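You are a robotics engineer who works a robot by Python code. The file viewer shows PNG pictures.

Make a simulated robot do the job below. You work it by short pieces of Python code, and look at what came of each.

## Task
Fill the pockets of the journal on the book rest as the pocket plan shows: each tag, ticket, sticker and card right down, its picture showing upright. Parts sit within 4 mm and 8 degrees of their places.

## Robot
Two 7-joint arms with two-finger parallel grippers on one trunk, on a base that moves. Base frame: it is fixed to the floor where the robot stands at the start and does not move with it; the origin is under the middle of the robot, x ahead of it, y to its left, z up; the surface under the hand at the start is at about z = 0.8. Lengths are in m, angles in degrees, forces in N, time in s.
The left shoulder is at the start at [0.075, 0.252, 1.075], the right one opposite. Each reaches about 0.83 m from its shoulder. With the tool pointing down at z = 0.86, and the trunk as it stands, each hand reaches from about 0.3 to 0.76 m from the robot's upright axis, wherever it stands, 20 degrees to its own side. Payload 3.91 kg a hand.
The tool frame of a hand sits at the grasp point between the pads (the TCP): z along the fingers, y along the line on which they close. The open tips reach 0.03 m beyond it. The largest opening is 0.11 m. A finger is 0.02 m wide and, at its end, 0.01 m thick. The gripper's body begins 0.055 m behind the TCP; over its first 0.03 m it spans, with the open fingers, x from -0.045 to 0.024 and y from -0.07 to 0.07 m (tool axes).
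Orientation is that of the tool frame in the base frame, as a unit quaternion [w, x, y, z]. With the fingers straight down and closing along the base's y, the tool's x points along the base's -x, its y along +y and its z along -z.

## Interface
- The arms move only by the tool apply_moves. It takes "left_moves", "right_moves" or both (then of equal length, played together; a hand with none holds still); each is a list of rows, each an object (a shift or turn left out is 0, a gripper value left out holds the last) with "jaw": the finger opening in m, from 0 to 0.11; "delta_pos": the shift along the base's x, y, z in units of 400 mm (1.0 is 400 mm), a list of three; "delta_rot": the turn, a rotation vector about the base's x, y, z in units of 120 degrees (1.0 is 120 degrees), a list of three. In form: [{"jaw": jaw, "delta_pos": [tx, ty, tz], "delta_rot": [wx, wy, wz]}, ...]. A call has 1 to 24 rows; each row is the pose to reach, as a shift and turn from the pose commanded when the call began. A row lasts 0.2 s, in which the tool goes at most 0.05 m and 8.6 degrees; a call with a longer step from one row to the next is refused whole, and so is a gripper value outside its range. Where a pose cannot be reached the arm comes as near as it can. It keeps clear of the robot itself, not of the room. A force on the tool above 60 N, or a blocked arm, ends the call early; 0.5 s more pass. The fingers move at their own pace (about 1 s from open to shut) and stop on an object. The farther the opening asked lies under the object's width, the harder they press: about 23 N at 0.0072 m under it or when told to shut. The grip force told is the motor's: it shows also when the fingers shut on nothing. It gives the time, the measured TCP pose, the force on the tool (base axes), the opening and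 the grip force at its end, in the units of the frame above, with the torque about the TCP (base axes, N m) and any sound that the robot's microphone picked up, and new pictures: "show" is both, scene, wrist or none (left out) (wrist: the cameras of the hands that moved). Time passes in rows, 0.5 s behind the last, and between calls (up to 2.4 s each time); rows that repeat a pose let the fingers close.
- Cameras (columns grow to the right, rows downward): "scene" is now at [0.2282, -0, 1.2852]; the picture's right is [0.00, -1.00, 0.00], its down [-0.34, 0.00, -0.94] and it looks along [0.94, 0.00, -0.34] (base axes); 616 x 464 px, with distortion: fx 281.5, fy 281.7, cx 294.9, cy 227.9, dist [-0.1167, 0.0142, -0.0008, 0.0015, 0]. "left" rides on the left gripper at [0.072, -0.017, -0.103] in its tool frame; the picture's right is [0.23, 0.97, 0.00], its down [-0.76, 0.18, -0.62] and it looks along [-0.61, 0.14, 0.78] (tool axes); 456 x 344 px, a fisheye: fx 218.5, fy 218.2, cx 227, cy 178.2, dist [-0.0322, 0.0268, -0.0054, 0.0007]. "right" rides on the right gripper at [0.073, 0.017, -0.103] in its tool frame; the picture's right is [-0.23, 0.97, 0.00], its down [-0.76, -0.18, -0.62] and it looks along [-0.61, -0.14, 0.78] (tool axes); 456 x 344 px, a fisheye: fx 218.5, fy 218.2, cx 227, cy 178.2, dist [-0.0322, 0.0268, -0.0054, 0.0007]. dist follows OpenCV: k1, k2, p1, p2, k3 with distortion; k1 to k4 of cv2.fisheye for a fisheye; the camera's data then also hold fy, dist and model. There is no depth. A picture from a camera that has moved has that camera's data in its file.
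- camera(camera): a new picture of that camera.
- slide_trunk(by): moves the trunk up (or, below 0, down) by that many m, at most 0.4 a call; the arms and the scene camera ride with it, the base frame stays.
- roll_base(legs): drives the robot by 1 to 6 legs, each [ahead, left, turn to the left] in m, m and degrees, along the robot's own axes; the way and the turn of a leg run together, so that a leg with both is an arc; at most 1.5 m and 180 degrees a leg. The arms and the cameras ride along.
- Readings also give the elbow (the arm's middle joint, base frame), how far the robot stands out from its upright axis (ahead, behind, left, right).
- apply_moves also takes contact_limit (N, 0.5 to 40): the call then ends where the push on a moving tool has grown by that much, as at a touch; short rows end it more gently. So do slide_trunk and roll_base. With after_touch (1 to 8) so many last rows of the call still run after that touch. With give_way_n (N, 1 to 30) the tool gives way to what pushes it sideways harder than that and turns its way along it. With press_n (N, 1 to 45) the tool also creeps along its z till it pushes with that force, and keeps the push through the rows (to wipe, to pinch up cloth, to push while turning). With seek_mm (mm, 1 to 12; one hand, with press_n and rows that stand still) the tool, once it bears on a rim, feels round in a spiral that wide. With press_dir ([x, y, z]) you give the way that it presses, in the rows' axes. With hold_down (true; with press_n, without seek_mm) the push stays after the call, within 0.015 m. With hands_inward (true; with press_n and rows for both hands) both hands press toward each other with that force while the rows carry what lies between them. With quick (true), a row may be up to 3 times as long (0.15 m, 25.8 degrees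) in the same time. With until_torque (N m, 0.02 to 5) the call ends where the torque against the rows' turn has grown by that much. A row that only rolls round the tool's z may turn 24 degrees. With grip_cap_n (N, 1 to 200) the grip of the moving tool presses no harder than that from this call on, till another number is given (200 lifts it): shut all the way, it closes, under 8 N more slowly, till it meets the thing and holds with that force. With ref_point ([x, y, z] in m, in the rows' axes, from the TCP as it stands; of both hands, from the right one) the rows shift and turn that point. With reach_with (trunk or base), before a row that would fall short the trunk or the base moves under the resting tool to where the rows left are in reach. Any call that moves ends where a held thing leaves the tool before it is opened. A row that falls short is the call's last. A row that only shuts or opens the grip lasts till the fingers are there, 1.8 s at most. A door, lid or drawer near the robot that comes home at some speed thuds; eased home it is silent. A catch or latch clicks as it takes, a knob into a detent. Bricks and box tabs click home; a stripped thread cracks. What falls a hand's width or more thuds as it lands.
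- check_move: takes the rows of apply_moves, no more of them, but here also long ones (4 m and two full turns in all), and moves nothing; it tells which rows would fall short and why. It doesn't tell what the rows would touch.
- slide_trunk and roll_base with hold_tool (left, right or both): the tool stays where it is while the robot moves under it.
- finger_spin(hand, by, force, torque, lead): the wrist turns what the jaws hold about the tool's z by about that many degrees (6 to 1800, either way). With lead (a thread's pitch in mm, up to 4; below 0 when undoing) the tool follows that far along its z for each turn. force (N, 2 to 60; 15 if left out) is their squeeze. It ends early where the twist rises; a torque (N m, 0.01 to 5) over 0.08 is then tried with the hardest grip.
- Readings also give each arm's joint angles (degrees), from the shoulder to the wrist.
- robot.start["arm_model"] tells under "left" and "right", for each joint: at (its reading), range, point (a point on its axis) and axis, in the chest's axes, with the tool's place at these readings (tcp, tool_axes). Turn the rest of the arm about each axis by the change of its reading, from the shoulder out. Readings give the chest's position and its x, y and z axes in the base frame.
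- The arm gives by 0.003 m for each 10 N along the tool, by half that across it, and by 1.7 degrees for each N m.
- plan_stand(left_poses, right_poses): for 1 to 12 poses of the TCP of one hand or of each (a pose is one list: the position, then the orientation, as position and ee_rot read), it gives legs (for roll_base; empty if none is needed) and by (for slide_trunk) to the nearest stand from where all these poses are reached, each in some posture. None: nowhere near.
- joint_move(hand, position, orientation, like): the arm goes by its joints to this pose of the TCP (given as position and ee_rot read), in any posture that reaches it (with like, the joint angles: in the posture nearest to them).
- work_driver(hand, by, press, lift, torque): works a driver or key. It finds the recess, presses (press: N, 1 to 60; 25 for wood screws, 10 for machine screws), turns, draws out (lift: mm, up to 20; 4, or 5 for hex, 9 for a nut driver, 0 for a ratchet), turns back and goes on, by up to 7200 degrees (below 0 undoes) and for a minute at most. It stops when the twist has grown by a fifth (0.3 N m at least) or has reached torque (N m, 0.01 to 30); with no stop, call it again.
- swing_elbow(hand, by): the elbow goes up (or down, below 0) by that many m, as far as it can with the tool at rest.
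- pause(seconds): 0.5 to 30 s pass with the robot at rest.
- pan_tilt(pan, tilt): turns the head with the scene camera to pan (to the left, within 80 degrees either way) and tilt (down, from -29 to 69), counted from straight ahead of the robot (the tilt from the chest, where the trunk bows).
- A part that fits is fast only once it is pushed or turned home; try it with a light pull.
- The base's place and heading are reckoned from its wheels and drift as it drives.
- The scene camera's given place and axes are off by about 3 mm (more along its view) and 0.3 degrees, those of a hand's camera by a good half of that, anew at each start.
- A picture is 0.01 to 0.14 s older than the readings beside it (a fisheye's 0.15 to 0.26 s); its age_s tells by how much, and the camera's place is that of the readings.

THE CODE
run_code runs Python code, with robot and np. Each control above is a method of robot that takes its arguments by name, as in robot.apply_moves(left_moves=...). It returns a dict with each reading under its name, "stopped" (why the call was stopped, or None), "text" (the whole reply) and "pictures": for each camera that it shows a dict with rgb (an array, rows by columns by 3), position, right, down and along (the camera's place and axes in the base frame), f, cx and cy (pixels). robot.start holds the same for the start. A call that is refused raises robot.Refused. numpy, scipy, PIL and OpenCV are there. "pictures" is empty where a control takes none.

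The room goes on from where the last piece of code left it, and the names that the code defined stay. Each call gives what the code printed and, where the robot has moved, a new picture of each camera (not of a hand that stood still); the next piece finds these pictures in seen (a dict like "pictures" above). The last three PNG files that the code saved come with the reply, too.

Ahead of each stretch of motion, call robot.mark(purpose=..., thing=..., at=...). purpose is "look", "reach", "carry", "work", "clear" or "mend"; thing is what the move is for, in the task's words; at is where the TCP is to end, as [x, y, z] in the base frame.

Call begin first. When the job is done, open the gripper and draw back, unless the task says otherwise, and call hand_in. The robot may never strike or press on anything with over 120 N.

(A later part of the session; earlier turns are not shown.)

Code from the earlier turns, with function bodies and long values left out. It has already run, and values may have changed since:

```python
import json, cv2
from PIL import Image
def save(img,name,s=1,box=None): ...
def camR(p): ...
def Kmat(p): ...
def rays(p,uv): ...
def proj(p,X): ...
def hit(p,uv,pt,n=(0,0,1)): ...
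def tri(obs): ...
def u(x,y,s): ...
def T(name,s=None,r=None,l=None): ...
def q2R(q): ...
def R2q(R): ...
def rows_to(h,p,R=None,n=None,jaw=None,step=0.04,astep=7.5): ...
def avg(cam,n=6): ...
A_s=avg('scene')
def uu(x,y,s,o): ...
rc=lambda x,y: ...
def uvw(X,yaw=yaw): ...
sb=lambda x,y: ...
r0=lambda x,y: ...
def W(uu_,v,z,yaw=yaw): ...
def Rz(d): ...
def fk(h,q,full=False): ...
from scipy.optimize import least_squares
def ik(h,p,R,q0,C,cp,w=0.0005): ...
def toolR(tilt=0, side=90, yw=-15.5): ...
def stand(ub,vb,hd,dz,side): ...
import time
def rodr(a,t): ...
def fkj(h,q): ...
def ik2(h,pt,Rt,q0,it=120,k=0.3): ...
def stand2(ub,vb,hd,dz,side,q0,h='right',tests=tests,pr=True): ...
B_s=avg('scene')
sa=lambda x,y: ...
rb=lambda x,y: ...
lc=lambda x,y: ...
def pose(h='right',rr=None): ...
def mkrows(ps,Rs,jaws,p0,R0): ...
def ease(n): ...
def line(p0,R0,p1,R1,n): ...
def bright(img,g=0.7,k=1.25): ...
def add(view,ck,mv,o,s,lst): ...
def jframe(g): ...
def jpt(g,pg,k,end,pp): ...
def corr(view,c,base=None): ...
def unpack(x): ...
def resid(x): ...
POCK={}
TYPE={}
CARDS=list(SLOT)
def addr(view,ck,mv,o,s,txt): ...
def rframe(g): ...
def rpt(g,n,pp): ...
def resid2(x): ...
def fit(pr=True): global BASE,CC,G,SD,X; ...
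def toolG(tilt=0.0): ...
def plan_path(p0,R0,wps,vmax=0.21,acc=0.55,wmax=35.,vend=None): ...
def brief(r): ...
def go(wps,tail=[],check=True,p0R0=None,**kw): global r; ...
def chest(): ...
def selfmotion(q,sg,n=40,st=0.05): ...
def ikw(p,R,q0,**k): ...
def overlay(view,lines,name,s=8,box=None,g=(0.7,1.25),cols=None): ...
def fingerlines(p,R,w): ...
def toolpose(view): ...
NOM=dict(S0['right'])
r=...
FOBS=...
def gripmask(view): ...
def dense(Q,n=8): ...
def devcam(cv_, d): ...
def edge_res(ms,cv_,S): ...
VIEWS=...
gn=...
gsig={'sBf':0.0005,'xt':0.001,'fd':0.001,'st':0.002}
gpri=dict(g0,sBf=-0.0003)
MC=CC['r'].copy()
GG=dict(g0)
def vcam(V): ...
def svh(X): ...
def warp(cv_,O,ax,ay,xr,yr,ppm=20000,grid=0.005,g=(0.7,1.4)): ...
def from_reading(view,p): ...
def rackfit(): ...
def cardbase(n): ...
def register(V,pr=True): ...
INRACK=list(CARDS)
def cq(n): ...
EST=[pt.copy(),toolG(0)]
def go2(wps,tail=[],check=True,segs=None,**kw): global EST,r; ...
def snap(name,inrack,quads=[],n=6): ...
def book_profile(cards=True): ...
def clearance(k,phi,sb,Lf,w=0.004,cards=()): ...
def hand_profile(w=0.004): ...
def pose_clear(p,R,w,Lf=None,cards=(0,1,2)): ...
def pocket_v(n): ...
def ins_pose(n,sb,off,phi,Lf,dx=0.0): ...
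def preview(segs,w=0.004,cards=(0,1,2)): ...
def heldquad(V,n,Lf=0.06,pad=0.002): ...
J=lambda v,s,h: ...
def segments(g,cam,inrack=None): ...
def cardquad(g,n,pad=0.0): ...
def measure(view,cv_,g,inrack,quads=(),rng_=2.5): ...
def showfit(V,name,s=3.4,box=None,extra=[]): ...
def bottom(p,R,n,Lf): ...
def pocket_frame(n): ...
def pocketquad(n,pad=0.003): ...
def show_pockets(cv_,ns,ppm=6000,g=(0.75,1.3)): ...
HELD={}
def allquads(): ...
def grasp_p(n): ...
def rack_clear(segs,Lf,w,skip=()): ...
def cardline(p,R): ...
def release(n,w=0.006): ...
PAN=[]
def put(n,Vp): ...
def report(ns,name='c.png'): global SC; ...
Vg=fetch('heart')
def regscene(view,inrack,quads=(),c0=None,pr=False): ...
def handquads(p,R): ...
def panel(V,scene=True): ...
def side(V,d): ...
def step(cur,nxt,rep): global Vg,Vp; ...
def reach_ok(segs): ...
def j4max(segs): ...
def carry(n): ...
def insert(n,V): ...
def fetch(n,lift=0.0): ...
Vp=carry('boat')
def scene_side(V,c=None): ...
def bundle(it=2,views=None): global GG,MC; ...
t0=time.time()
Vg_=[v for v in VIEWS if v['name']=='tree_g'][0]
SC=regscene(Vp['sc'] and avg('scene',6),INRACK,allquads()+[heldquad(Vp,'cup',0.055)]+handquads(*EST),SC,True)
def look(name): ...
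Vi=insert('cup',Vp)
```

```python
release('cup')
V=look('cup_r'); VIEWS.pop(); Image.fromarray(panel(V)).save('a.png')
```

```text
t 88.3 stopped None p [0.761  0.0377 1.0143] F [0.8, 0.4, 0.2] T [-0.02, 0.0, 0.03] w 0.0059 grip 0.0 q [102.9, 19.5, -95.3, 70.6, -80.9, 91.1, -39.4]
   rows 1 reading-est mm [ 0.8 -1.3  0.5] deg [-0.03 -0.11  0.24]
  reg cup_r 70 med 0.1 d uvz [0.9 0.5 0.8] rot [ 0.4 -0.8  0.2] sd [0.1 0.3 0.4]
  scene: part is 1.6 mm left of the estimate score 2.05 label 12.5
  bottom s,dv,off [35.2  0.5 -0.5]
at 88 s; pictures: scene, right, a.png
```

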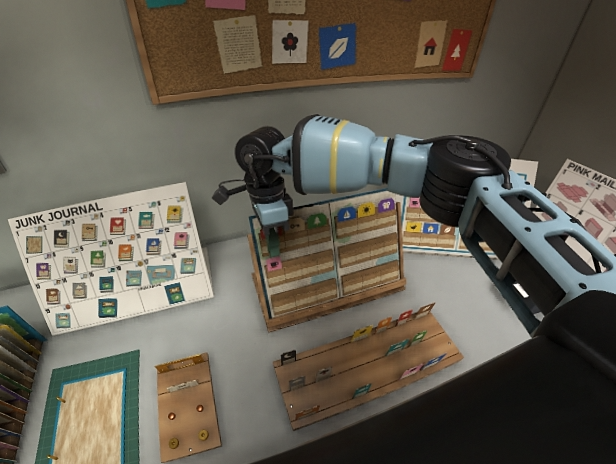

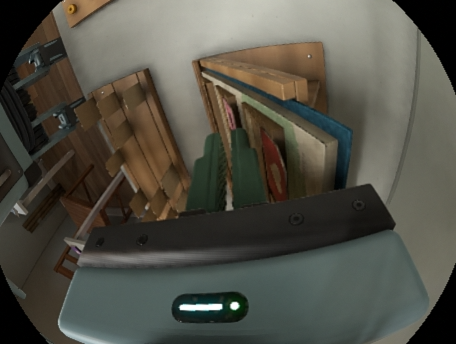

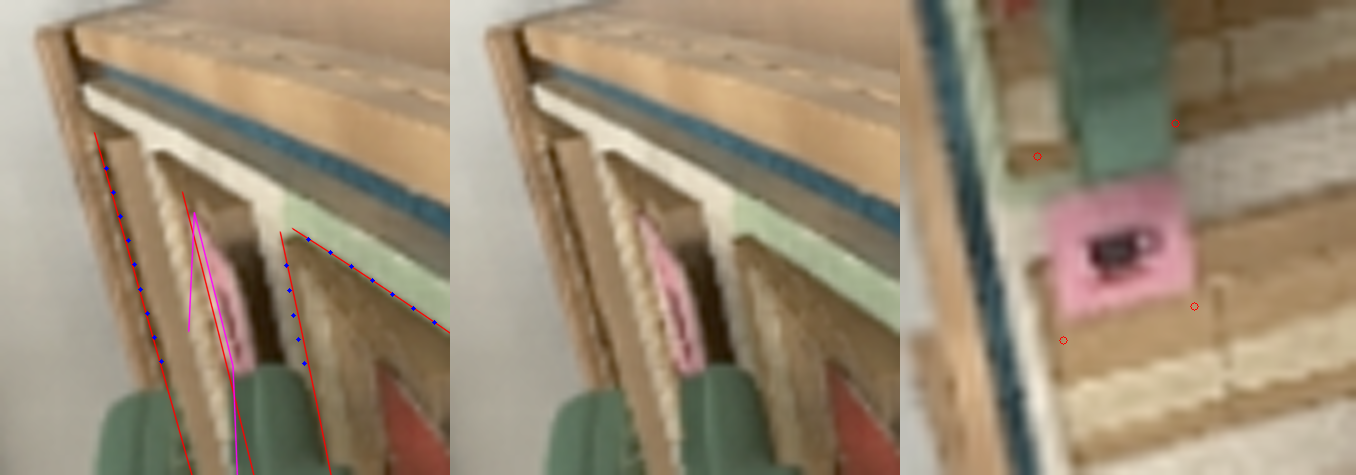

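```python
def put(n,Vp):
    assert abs(Vp['b'][1])<3 and 0<Vp['b'][2]<7 and 45<Vp['b'][0]<53,Vp['b']
    Vi=insert(n,Vp); PAN.append(panel(Vi)); b=Vi['b']; k=POCK[n][1]
    if not(not r['stopped'] and 'cut short' not in r and np.linalg.norm(r['right_contact_force'])<3.5 and -1.6<b[2]<1.3 and 28<b[0]<37.2 and abs(b[1])<2.2):
        Image.fromarray(PAN[-1]).save('a.png'); raise RuntimeError('check before letting go')
    release(n)
def nextpart(nxt,rep):
    global Vp,Vg
    Vg=fetch(nxt,lift=0.012); report(rep,'b.png'); Vp=carry(nxt)
def step(cur,nxt,rep,name='a.png'):
    put(cur,Vp); top_=PAN[-1]; nextpart(nxt,rep); Image.fromarray(np.vstack([top_,panel(Vp)])).save(name)
nextpart('fish',['cup']); Image.fromarray(panel(Vp)).save('c.png')
step('fish','balloon',['cup','fish'])
```

```text
clear book [ 5.2 16.6 38.4 51.6] 5.2 rack 47.0
t 92.2 stopped None p [0.4685 0.0297 0.8893] F [-1.9, 0.2, 0.0] T [-0.02, 0.13, -0.02] w 0.0002 grip 23.3 q [89.9, 52.7, -112.4, 139.4, -121.0, 75.8, 1.9]
   rows 16 reading-est mm [ 2.  -0.2  1.6] deg [-0.    0.57  0.36]
  reg fish_g 111 med 0.1 d uvz [1.7 0.7 1.9] rot [-1.3 -1.3  0.6] sd [0.1 0.3 0.3]
  held fish Lf 56.4 dx -0.7 du -1.7
  lift 0.04 0.7 clear book 9.2 rack 36.8 wrist-shoulder 0.266 True
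t 95.3 stopped None p [0.7544 0.0034 1.0302] F [-0.4, 0.2, -1.0] T [-0.03, 0.0, 0.01] w 0.0002 grip 22.9 q [105.5, 24.2, -96.7, 72.6, -78.8, 91.8, -42.4]
   rows 13 reading-est mm [ 1.5  0.8 -2.2] deg [0.08 0.12 0.24]
  reg fish_p 168 med 0.12 d uvz [ 0.7  1.2 -0.2] rot [-0.7 -1.   1.7] sd [0.1 0.1 0.3]
  scene: part is -0.4 mm left of the estimate score 4.08 label 13.3
  bottom s,dv,off [49.2  1.1  2.7]
t 96.5 stopped None p [0.752  0.0025 1.0169] F [1.8, -1.0, 0.9] T [-0.08, -0.05, -0.03] w 0.0002 grip 23.0 q [104.3, 24.6, -97.1, 73.5, -79.8, 90.4, -41.9]
   rows 4 reading-est mm [ 1.5 -0.8  0.2] deg [-0.03 -0.11  0.24]
  reg fish_i 142 med 0.1 d uvz [ 1.  -0.1  0.8] rot [-1.1  3.4  0.6] sd [0.1 0.1 0.3]
  scene: part is 0.7 mm left of the estimate score 3.15 label 12.7
  bottom s,dv,off [35.1 -0.3 -0.2]
t 97.0 stopped None p [0.7517 0.0029 1.0155] F [1.7, -0.5, -1.0] T [0.01, -0.02, -0.03] w 0.0065 grip 0.5 q [104.3, 24.6, -97.1, 73.5, -79.8, 90.3, -41.8]
   rows 1 reading-est mm [ 1.2 -0.4 -1.2] deg [ 0.11 -0.13  0.07]
  clear book [ 5.7 16.4 37.  47.4] 5.7 rack 23.8
t 100.7 stopped None p [ 0.5411 -0.1094  0.8861] F [0.8, 0.9, 0.6] T [0.0, -0.03, 0.02] w 0.0 grip 22.7 q [93.5, 65.5, -108.7, 119.2, -108.1, 68.2, -32.3]
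   rows 15 reading-est mm [ 0.3 -1.3 -1.6] deg [-0.02 -0.16  0.2 ]
  reg balloon_g 158 med 0.16 d uvz [-0.1 -0.7 -0.7] rot [-0.7  2.7  1.7] sd [0.1 0.1 0.1]
  held balloon Lf 53.8 dx 0.7 du 0.1
  lift 0.015 0.25 clear book 9.1 rack 18.3 wrist-shoulder 0.366 True
t 103.5 stopped None p [ 0.7417 -0.0356  1.0291] F [0.4, -0.4, -0.2] T [-0.02, -0.01, 0.0] w 0.0 grip 22.6 q [105.4, 29.6, -96.6, 75.1, -79.5, 92.1, -45.2]
   rows 12 reading-est mm [ 0.3  0.5 -0.7] deg [0.4  0.08 0.21]
  reg balloon_p 188 med 0.19 d uvz [-0.8  0.2  0.8] rot [0.2 1.5 0.9] sd [0.1 0.3 0.3]
  scene: part is 1.6 mm left of the estimate score 1.99 label 13.3
  bottom s,dv,off [49.3  0.2  4.7]
at 104 s; pictures: scene, right, c.png, b.png, a.png
```

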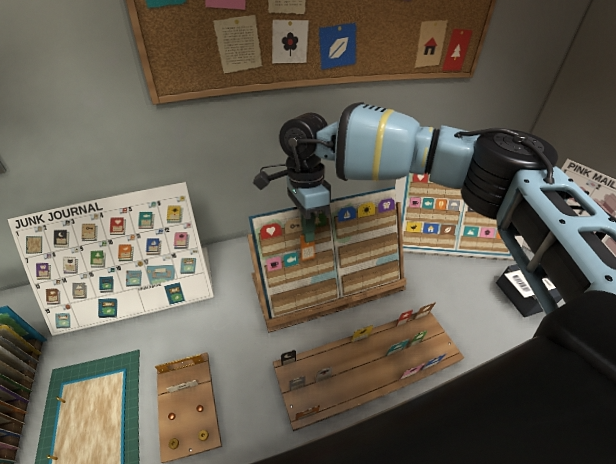

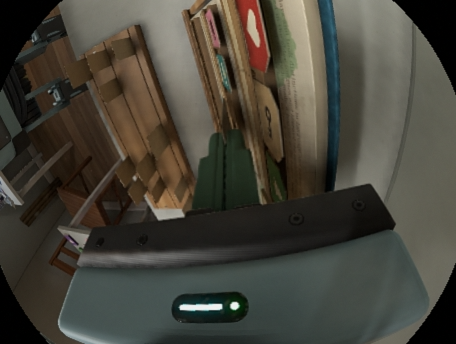

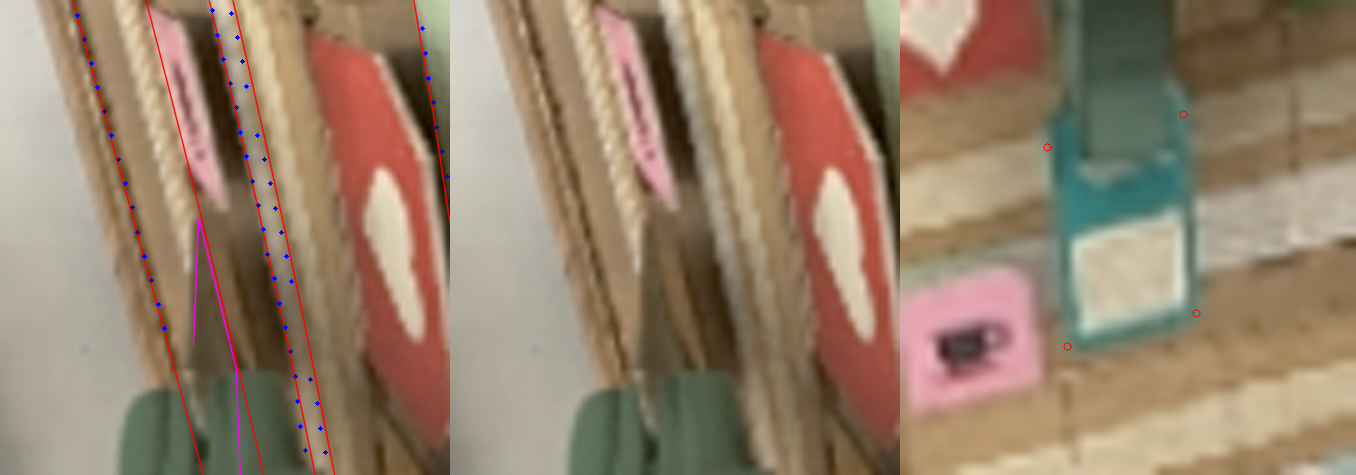

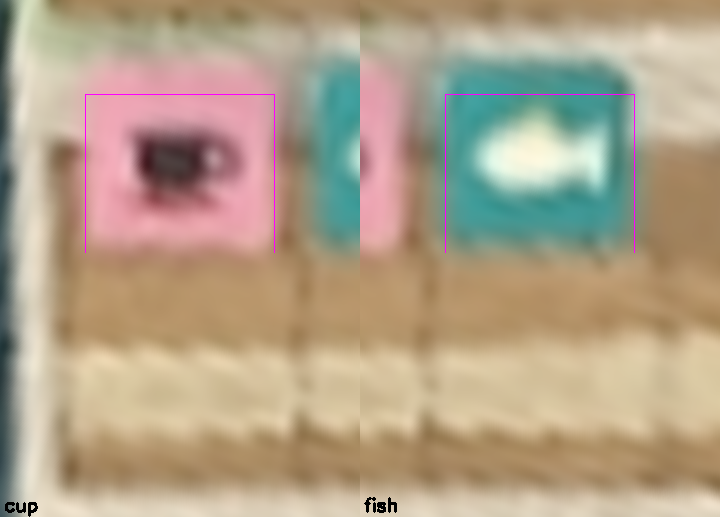

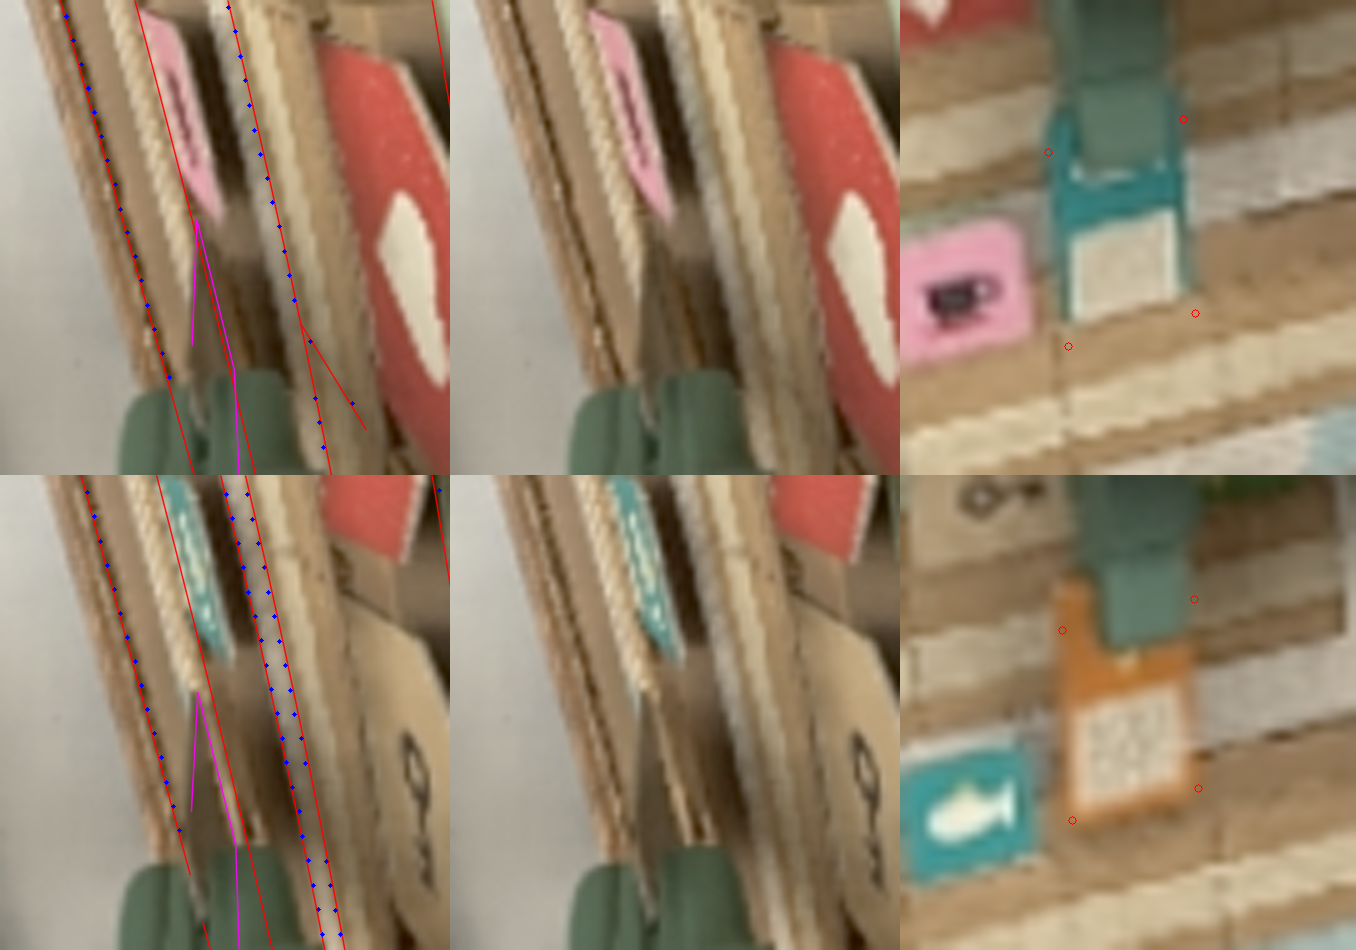

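```python
def plan_warp(view,corners,ppm=4200):
    # corners: TL,TR,BR,BL of the blue frame (centre line)
    d=rays(view,corners)@camR(view); n=(d[:,:2]/d[:,2:]).astype(np.float32); Wd,Hd=0.352,0.244
    Hm=cv2.getPerspectiveTransform(np.array([[0,0],[Wd,0],[Wd,Hd],[0,Hd]],np.float32),n)
    xs=np.arange(-0.005,Wd+0.005,1/ppm); ys=np.arange(-0.005,Hd+0.005,1/ppm); Xg,Yg=np.meshgrid(xs,ys); q=np.stack([Xg,Yg,np.ones_like(Xg)],-1)@Hm.T
    q=proj(view,view['position']+(q/q[...,2:]).reshape(-1,3)@camR(view).T).reshape(*Xg.shape,2).astype(np.float32)
    return cv2.remap(view['rgb'],q[...,0],q[...,1],cv2.INTER_CUBIC)
Image.fromarray(plan_warp(A_s,[u(951,267,2.5),u(1345,333,2.5),u(1264,603,2.5),u(894,514,2.5)])).save('a.png')
Image.fromarray(plan_warp(B_s,[uu(270,177,8,(320,132)),uu(1279,391,8,(320,132)),uu(1063,1056,8,(320,132)),uu(129,801,8,(320,132))])).save('b.png')
O,ev,es,en=jframe(GG); s_=corr(avg('scene',8),SC)
Image.fromarray(warp(s_,O+en*0.007,-ev,es,(-0.181,0.181),(-0.012,0.242),4200,None,(0.8,1.2))).save('c.png')
```

```text
at 104 s; pictures: a.png, b.png, c.png
```

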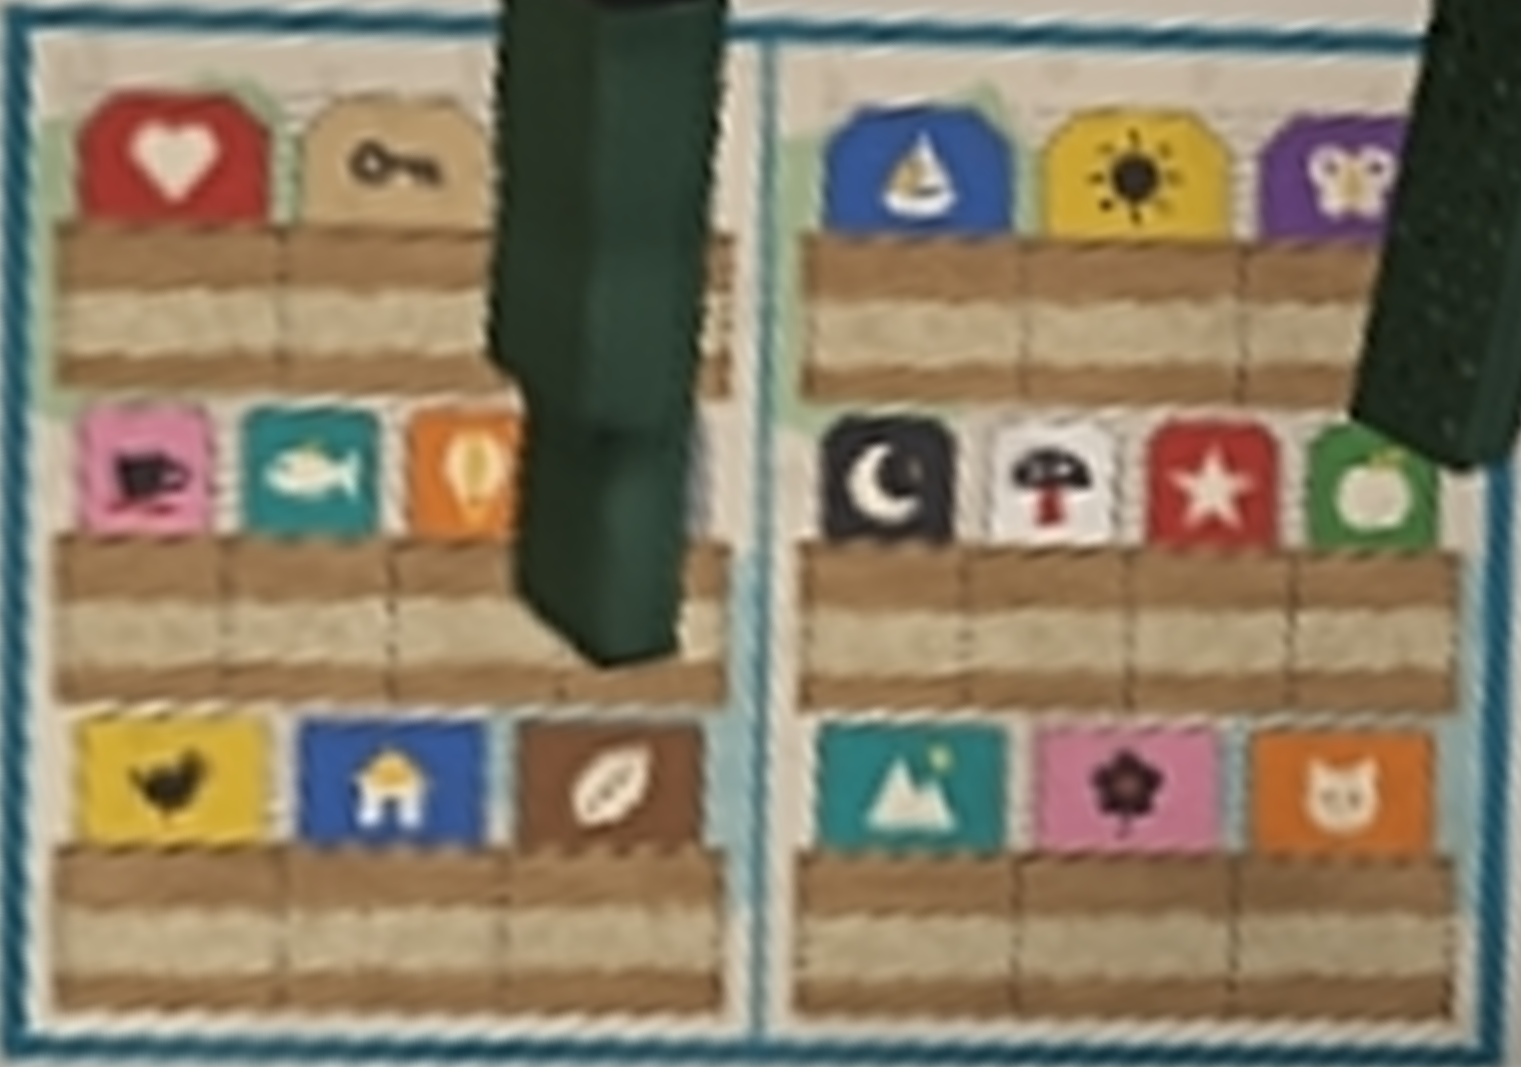

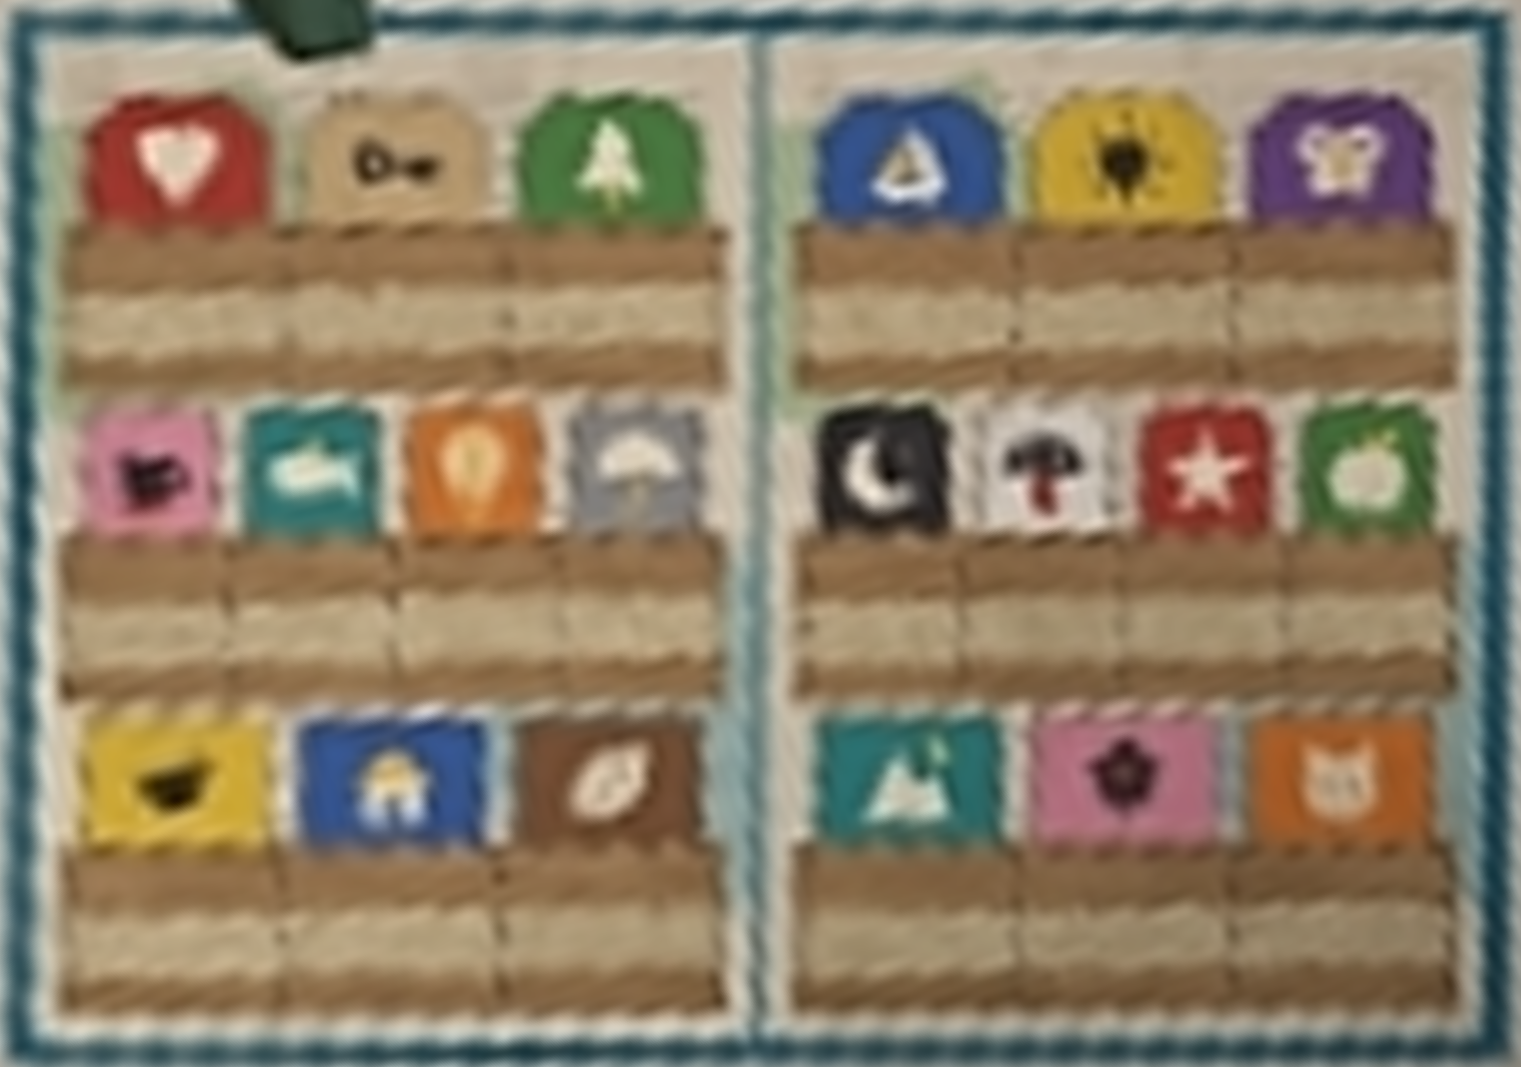

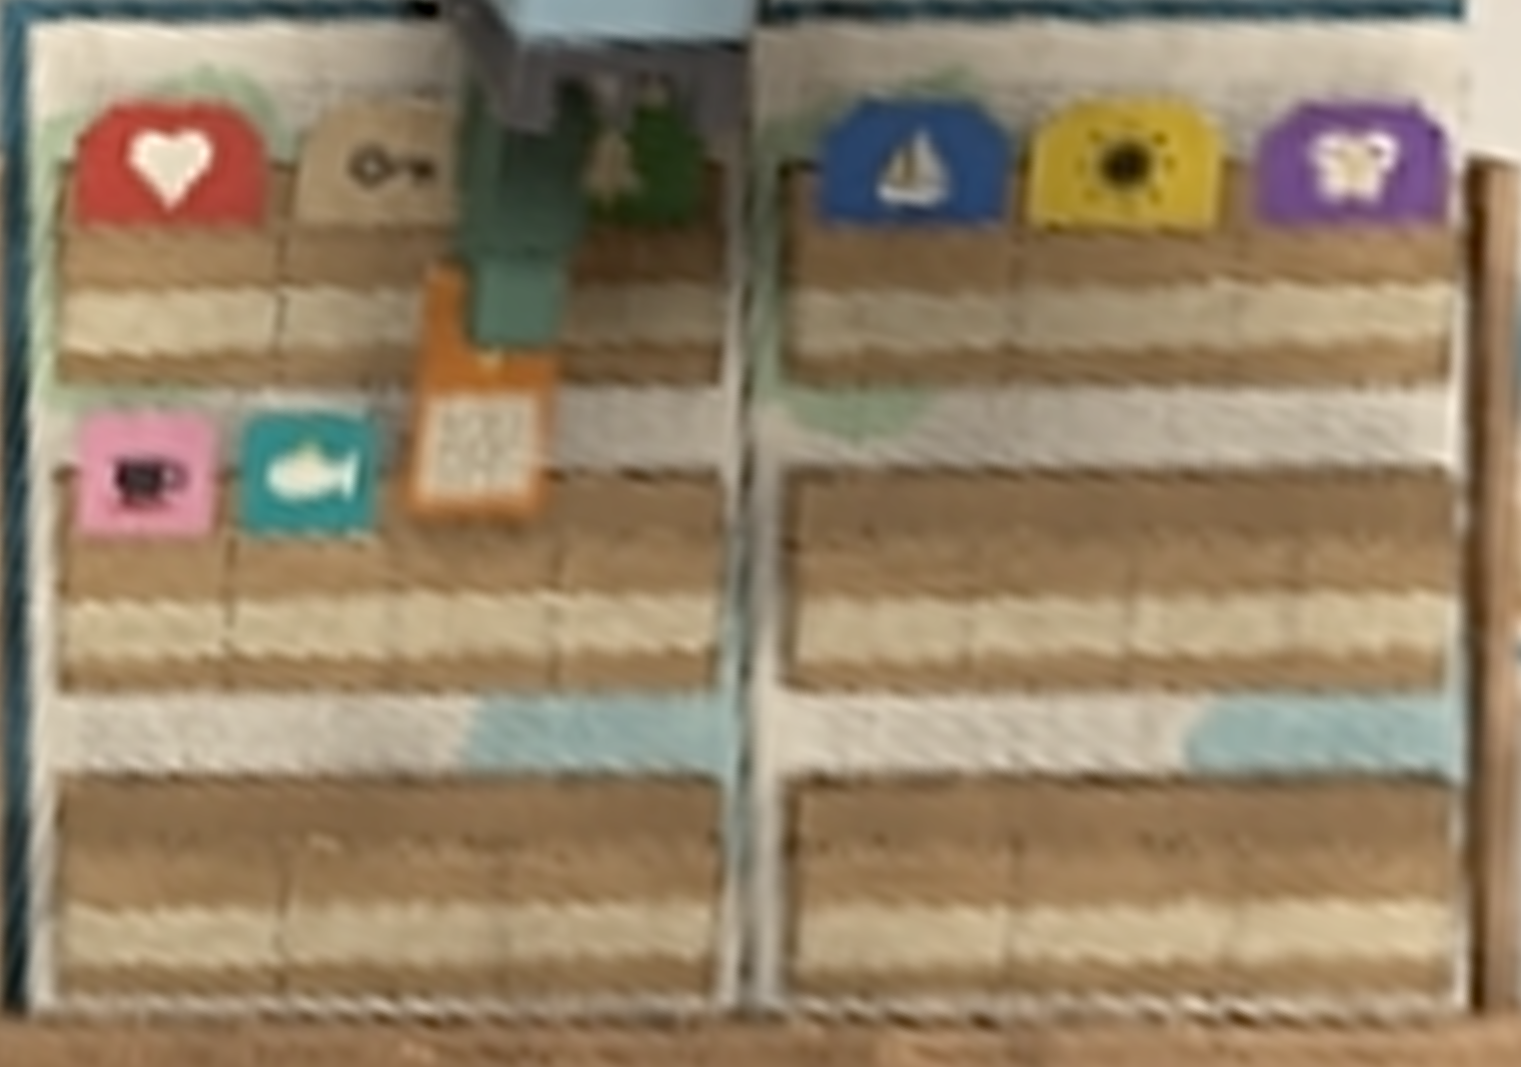

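```python
def pocketquad(n,pad=0.003):
    P,ev,up=pocket_frame(n); w=GG['w_'+TYPE[n]]/2+pad
    return np.array([P+ev*w+up*.04,P-ev*w+up*.04,P-ev*w+up*(0.072+pad),P+ev*w+up*(0.072+pad)])
def show_pockets(cv_,ns,ppm=6000,g=(0.75,1.3)):
    out=[]
    for n in ns:
        P,ev,up=pocket_frame(n); im=warp(cv_,P,-ev,up,(-0.03,0.03),(0.015,0.082),ppm,None,g); w=GG['w_'+TYPE[n]]/2; L=0.0722
        f=lambda x,y:(int((x+0.03)*ppm),int((0.082-y)*ppm))
        cv2.polylines(im,[np.array([f(-w,0.04),f(-w,L),f(w,L),f(w,0.04)])],False,(255,0,255),1); cv2.putText(im,n,(4,im.shape[0]-6),0,0.6,(0,0,0),2); out.append(im)
    return np.hstack(out)
step('balloon','umbrella',['fish','balloon'],'c.png')
step('umbrella','moon',['cup','fish','balloon','umbrella'])
```

```text
t 104.8 stopped None p [ 0.7401 -0.0353  1.0134] F [0.3, -1.3, 1.4] T [-0.06, -0.07, -0.04] w 0.0 grip 22.8 q [104.9, 29.6, -98.7, 75.4, -79.4, 89.6, -45.1]
   rows 4 reading-est mm [ 1.2  0.1 -0.7] deg [ 0.13  0.04 -0.02]
  reg balloon_i 144 med 0.1 d uvz [ 1.   0.4 -0.5] rot [1.2 2.3 0.4] sd [0.1 0.2 0.2]
  scene: part is 0.1 mm left of the estimate score 2.47 label 13.3
  bottom s,dv,off [34.   0.4 -0.7]
t 105.4 stopped None p [ 0.7401 -0.0352  1.0131] F [0.4, -0.1, -1.0] T [-0.04, 0.04, 0.04] w 0.0062 grip 0.0 q [104.9, 29.6, -98.7, 75.5, -79.4, 89.6, -45.1]
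   rows 1 reading-est mm [ 1.2  0.2 -1. ] deg [ 0.13  0.04 -0.02]
  clear book [ 5.2 16.6 38.1 49. ] 5.2 rack 30.2
t 109.1 stopped None p [0.5514 0.1207 0.888 ] F [0.6, -0.5, 0.7] T [-0.03, 0.0, 0.02] w 0.0 grip 22.5 q [93.5, 29.1, -110.4, 123.4, -111.8, 74.3, 8.8]
   rows 15 reading-est mm [ 1.3 -1.7  0.3] deg [0.02 0.16 0.11]
  reg umbrella_g 91 med 0.2 d uvz [ 0.2 -1.4  0.7] rot [-0.7 -0.9  0.2] sd [0.1 0.2 0.2]
  held umbrella Lf 55.2 dx 1.4 du -0.2
  lift 0.015 0.25 clear book 9.2 rack 23.4 wrist-shoulder 0.345 True
t 112.1 stopped None p [ 0.7319 -0.0739  1.0301] F [0.6, 0.2, -0.9] T [-0.01, -0.01, -0.03] w 0.0 grip 22.7 q [106.5, 33.8, -98.1, 75.5, -79.2, 92.1, -48.9]
   rows 13 reading-est mm [ 1.3  0.4 -1.1] deg [ 0.08  0.29 -0.08]
  reg umbrella_p 156 med 0.1 d uvz [0.8 0.4 0.4] rot [ 0.5  1.6 -0.4] sd [0.1 0.4 0.3]
  scene: part is -1.0 mm left of the estimate score 2.31 label 11.9
  bottom s,dv,off [49.7  0.4  3. ]
t 113.4 stopped None p [ 0.73   -0.0733  1.0156] F [0.5, -0.7, 1.0] T [-0.01, 0.04, 0.0] w 0.0 grip 23.3 q [105.2, 34.2, -98.5, 76.4, -80.2, 90.5, -48.4]
   rows 4 reading-est mm [1.8 0.4 0.1] deg [-0.04  0.06 -0.08]
  reg umbrella_i 154 med 0.11 d uvz [ 0.9  0.9 -0.6] rot [1.3 2.1 1.8] sd [0.1 0.2 0.2]
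  scene: part is -2.5 mm left of the estimate score 2.71 label 12.5
  bottom s,dv,off [33.8  0.9 -0.6]
t 114.2 stopped None p [ 0.7304 -0.0735  1.0153] F [1.9, 0.5, -0.5] T [0.02, -0.02, -0.04] w 0.006 grip 1.0 q [105.2, 34.2, -98.5, 76.4, -80.2, 90.5, -48.4]
   rows 1 reading-est mm [ 2.2  0.2 -0.2] deg [-0.13 -0.01 -0.07]
  clear book [ 5.7 18.4 39.9 45.3] 5.7 rack 62.6
t 117.6 stopped None p [0.6041 0.107  0.886 ] F [-1.3, -0.6, -0.3] T [-0.02, 0.02, 0.03] w 0.0003 grip 21.5 q [93.2, 28.4, -107.4, 113.2, -107.8, 73.6, -1.3]
   rows 14 reading-est mm [ 1.4 -0.3 -1.7] deg [-0.09 -0.07  0.04]
  reg moon_g 93 med 0.11 d uvz [ 0.4 -0.4 -1.7] rot [0.3 0.3 2.2] sd [0.1 0.2 0.1]
  held moon Lf 52.8 dx 0.4 du -0.4
  lift 0.015 0.25 clear book 8.9 rack 60.1 wrist-shoulder 0.392 True
t 120.6 stopped None p [ 0.7141 -0.1283  1.0298] F [-0.7, 0.0, -0.5] T [-0.01, 0.0, -0.01] w 0.0003 grip 21.7 q [106.1, 40.0, -97.4, 75.7, -80.7, 93.2, -54.8]
   rows 13 reading-est mm [-0.3  1.2  1. ] deg [ 0.14  0.19 -0.09]
  reg moon_p 156 med 0.1 d uvz [-0.4  0.7  0.7] rot [0.8 2.  1.1] sd [0.1 0.2 0.3]
  scene: part is 0.6 mm left of the estimate score 4.00 label 13.3
  bottom s,dv,off [49.4  0.7  4.3]
at 121 s; pictures: scene, right, c.png, b.png, a.png
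```

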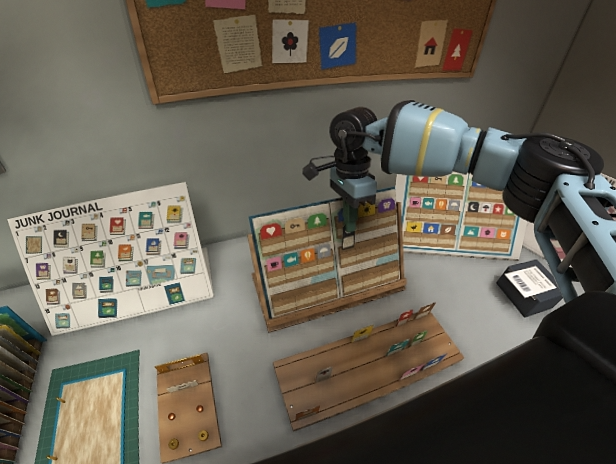

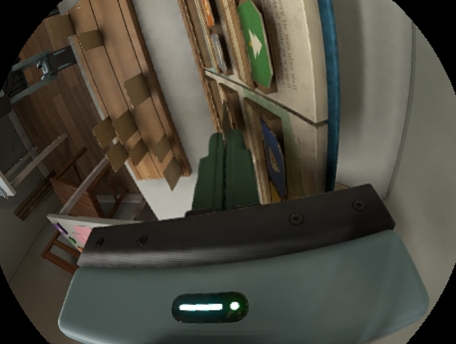

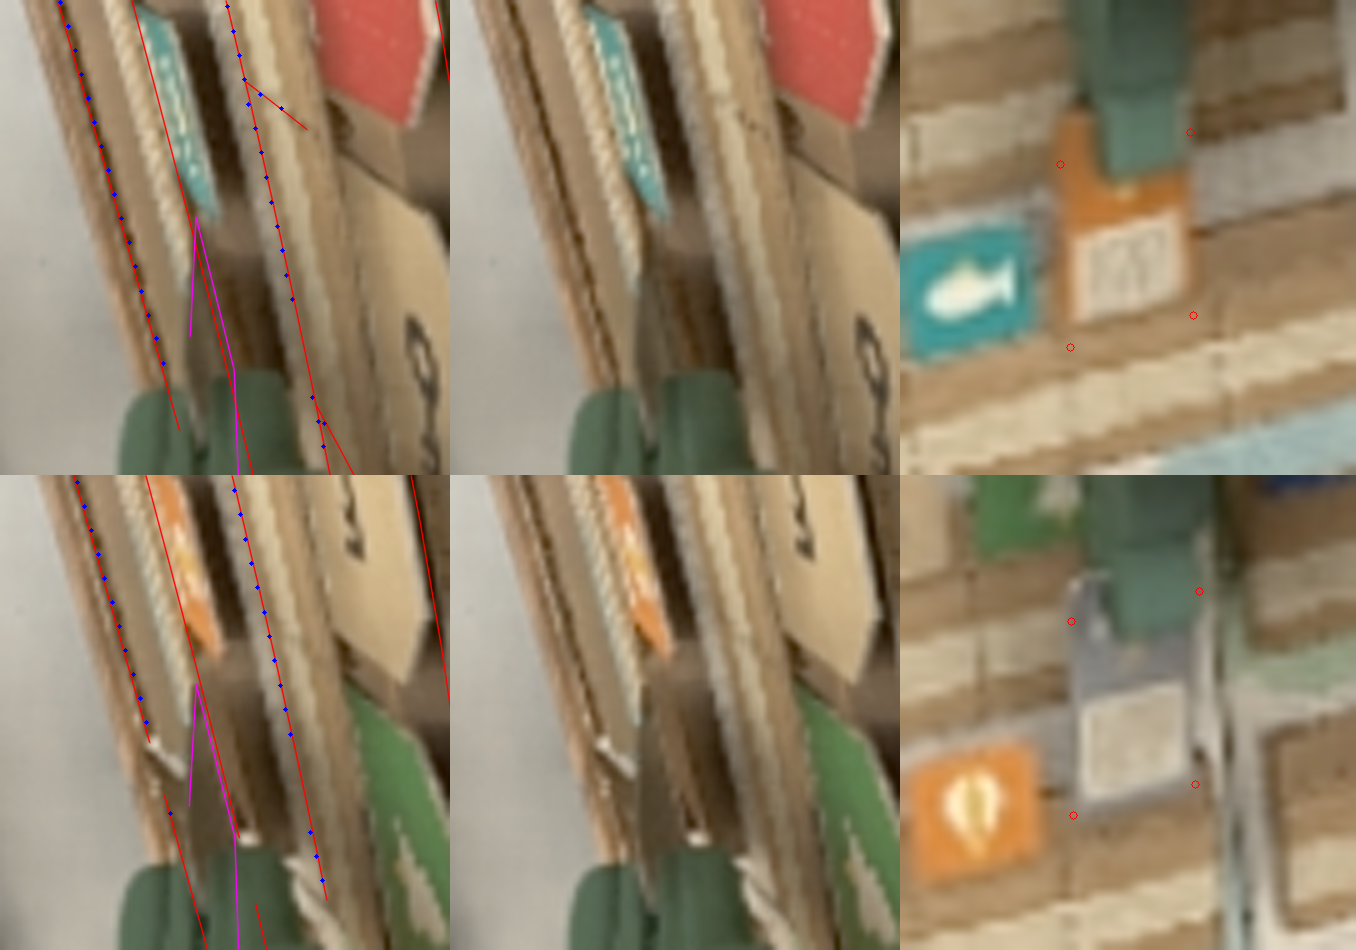

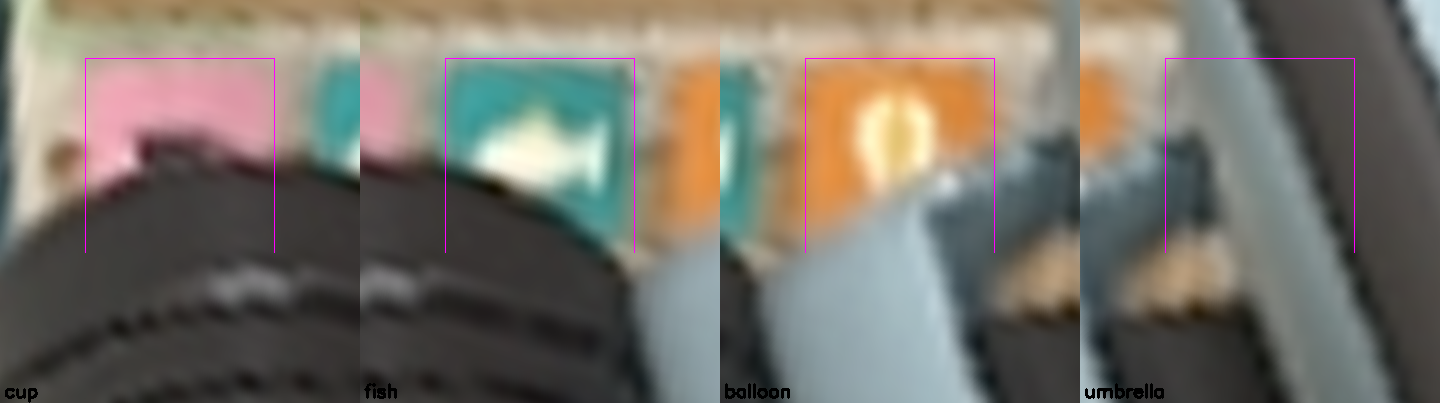

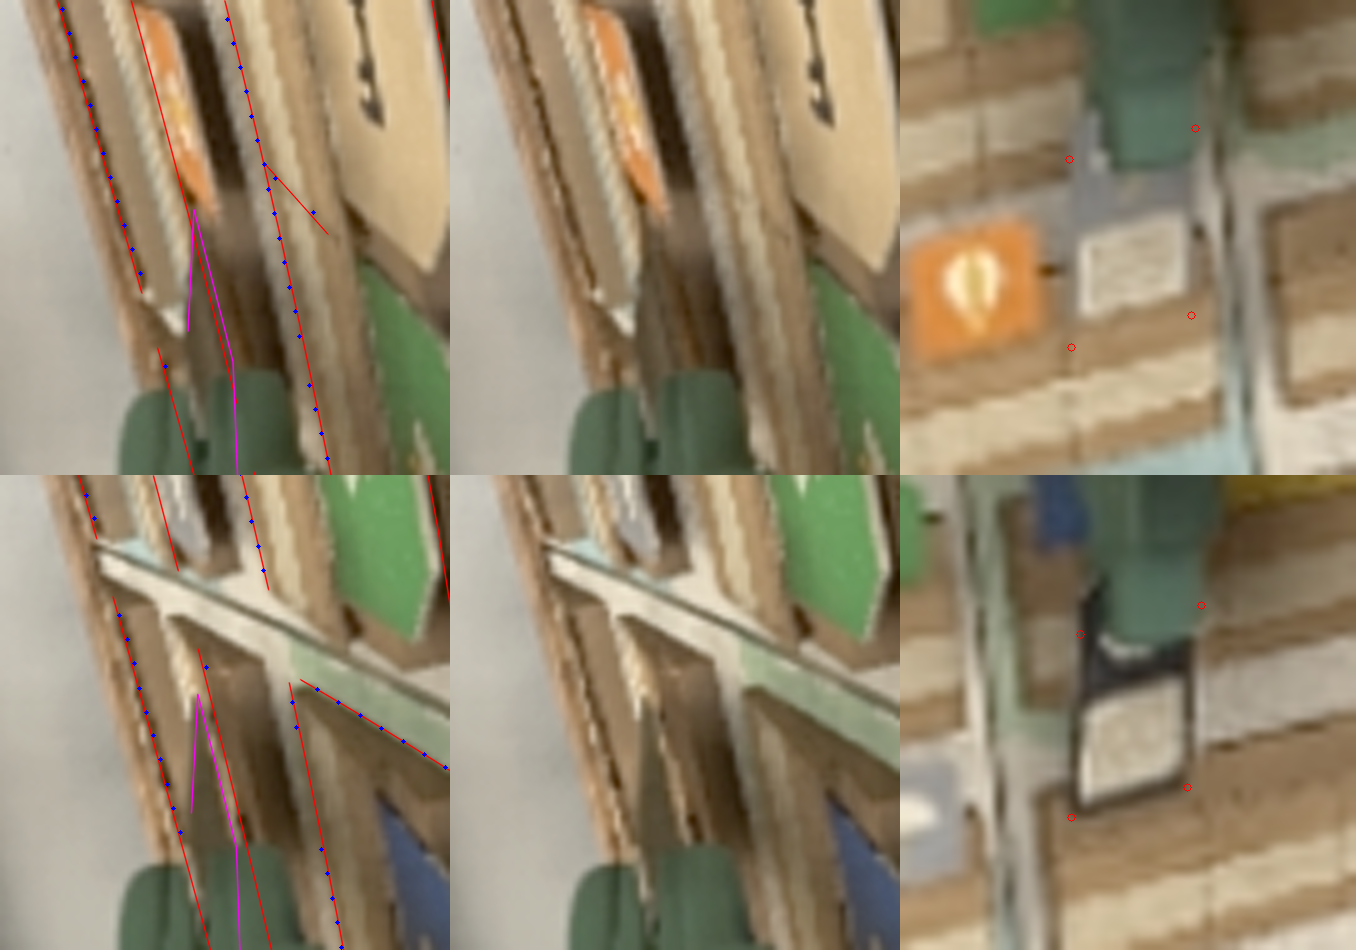

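```python
def nextpart(nxt,rep):
    global Vp,Vg
    Vg=fetch(nxt,lift=0.012); Vp=carry(nxt); Image.fromarray(show_pockets(Vp['sc'],rep,min(6000,int(1500/0.06/len(rep))))).save('b.png')
step('moon','mushroom',['umbrella','moon'],'c.png')
step('mushroom','star',['balloon','umbrella','moon','mushroom'])
```

```text
t 122.3 stopped None p [ 0.7126 -0.1287  1.0122] F [1.6, -0.1, 0.3] T [0.0, -0.14, -0.02] w 0.0003 grip 21.0 q [104.6, 40.5, -97.7, 76.5, -81.7, 91.4, -54.5]
   rows 4 reading-est mm [ 0.6  0.2 -0.9] deg [ 0.11 -0.13  0.07]
  reg moon_i 149 med 0.1 d uvz [0.8 0.5 0.5] rot [0.5 2.2 0. ] sd [0.  0.2 0.2]
  scene: part is 0.7 mm left of the estimate score 3.20 label 12.7
  bottom s,dv,off [34.8  0.5 -0.2]
t 122.9 stopped None p [ 0.7122 -0.1285  1.012 ] F [2.4, -0.3, 0.8] T [-0.03, -0.03, 0.06] w 0.0067 grip 0.4 q [104.6, 40.7, -97.7, 76.8, -81.8, 91.2, -54.3]
   rows 1 reading-est mm [ 0.2  0.4 -1.1] deg [ 0.02 -0.2   0.07]
  clear book [ 5.2 17.8 39.7 48.5] 5.2 rack 59.8
t 126.6 stopped None p [0.5348 0.0699 0.8861] F [1.0, -0.1, 0.2] T [-0.01, -0.07, 0.0] w 0.0 grip 22.7 q [91.2, 40.2, -108.7, 128.1, -115.0, 75.7, 2.7]
   rows 15 reading-est mm [ 0.2  1.3 -1.6] deg [-0.02 -0.16 -0.05]
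  reg mushroom_g 167 med 0.11 d uvz [-0.8  0.3 -0.9] rot [-0.8 -0.2  0.5] sd [0.1 0.1 0.1]
  held mushroom Lf 53.6 dx -0.3 du 0.8
  lift 0.015 0.25 clear book 9.1 rack 53.1 wrist-shoulder 0.321 True
t 129.8 stopped None p [ 0.7033 -0.1665  1.0276] F [0.3, -0.4, -0.2] T [0.01, 0.01, 0.03] w 0.0 grip 22.4 q [106.1, 43.5, -98.1, 74.2, -81.2, 93.2, -59.8]
   rows 14 reading-est mm [-0.7 -0.1 -2. ] deg [ 0.05 -0.04  0.08]
  reg mushroom_p 193 med 0.1 d uvz [-0.7 -0.   0.4] rot [0.6 1.6 3.3] sd [0.1 0.1 0.3]
  scene: part is 0.1 mm left of the estimate score 2.34 label 11.9
  bottom s,dv,off [49.  -0.1  4.4]
t 130.9 stopped None p [ 0.7023 -0.1654  1.0132] F [-0.9, 0.0, 0.9] T [0.03, 0.03, 0.0] w 0.0 grip 22.6 q [104.8, 43.5, -98.4, 74.5, -81.9, 91.8, -59.5]
   rows 4 reading-est mm [ 0.8  0.3 -0.7] deg [ 0.03 -0.03 -0.08]
  reg mushroom_i 123 med 0.1 d uvz [ 1.8  0.4 -0.3] rot [0.4 6.6 3.2] sd [0.1 0.1 0.7]
  scene: part is -1.4 mm left of the estimate score 2.76 label 13.3
  bottom s,dv,off [34.4  0.3 -1. ]
t 131.5 stopped None p [ 0.7023 -0.1655  1.0132] F [1.2, -0.7, 0.5] T [-0.04, 0.01, 0.01] w 0.0062 grip 0.0 q [104.8, 43.5, -98.3, 74.5, -81.9, 91.8, -59.5]
   rows 1 reading-est mm [ 0.8  0.2 -0.7] deg [ 0.03 -0.03 -0.08]
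  clear book [ 5.4 18.7 40.6 44.2] 5.4 rack 24.0
t 134.8 stopped None p [ 0.526  -0.1622  0.889 ] F [-0.6, -1.1, 0.0] T [0.0, 0.02, -0.01] w 0.0 grip 22.8 q [92.3, 72.4, -106.5, 115.8, -105.4, 67.5, -43.1]
   rows 13 reading-est mm [ 0.7 -0.3  1.3] deg [0.18 0.14 0.11]
  reg star_g 161 med 0.2 d uvz [0.6 0.6 0.9] rot [-3.5 -1.1 -0.2] sd [0.1 0.1 0.1]
  held star Lf 55.4 dx -0.6 du -0.6
  lift 0.015 0.25 clear book 9.2 rack 18.6 wrist-shoulder 0.38 True
t 137.5 stopped None p [ 0.6937 -0.205   1.0291] F [0.6, 0.0, 0.1] T [-0.02, -0.02, 0.0] w 0.0 grip 23.1 q [106.5, 46.2, -98.3, 71.6, -81.9, 94.2, -65.0]
   rows 11 reading-est mm [ 0.1 -1.2 -2.3] deg [-0.01  0.22 -0.01]
  reg star_p 174 med 0.1 d uvz [ 0.6  0.1 -0.1] rot [ 0.4  2.7 -0.9] sd [0.2 0.5 0.3]
  scene: part is 2.0 mm left of the estimate score 2.16 label 12.3
  bottom s,dv,off [49.1  0.   3.1]
at 137 s; pictures: scene, right, c.png, b.png, a.png
```

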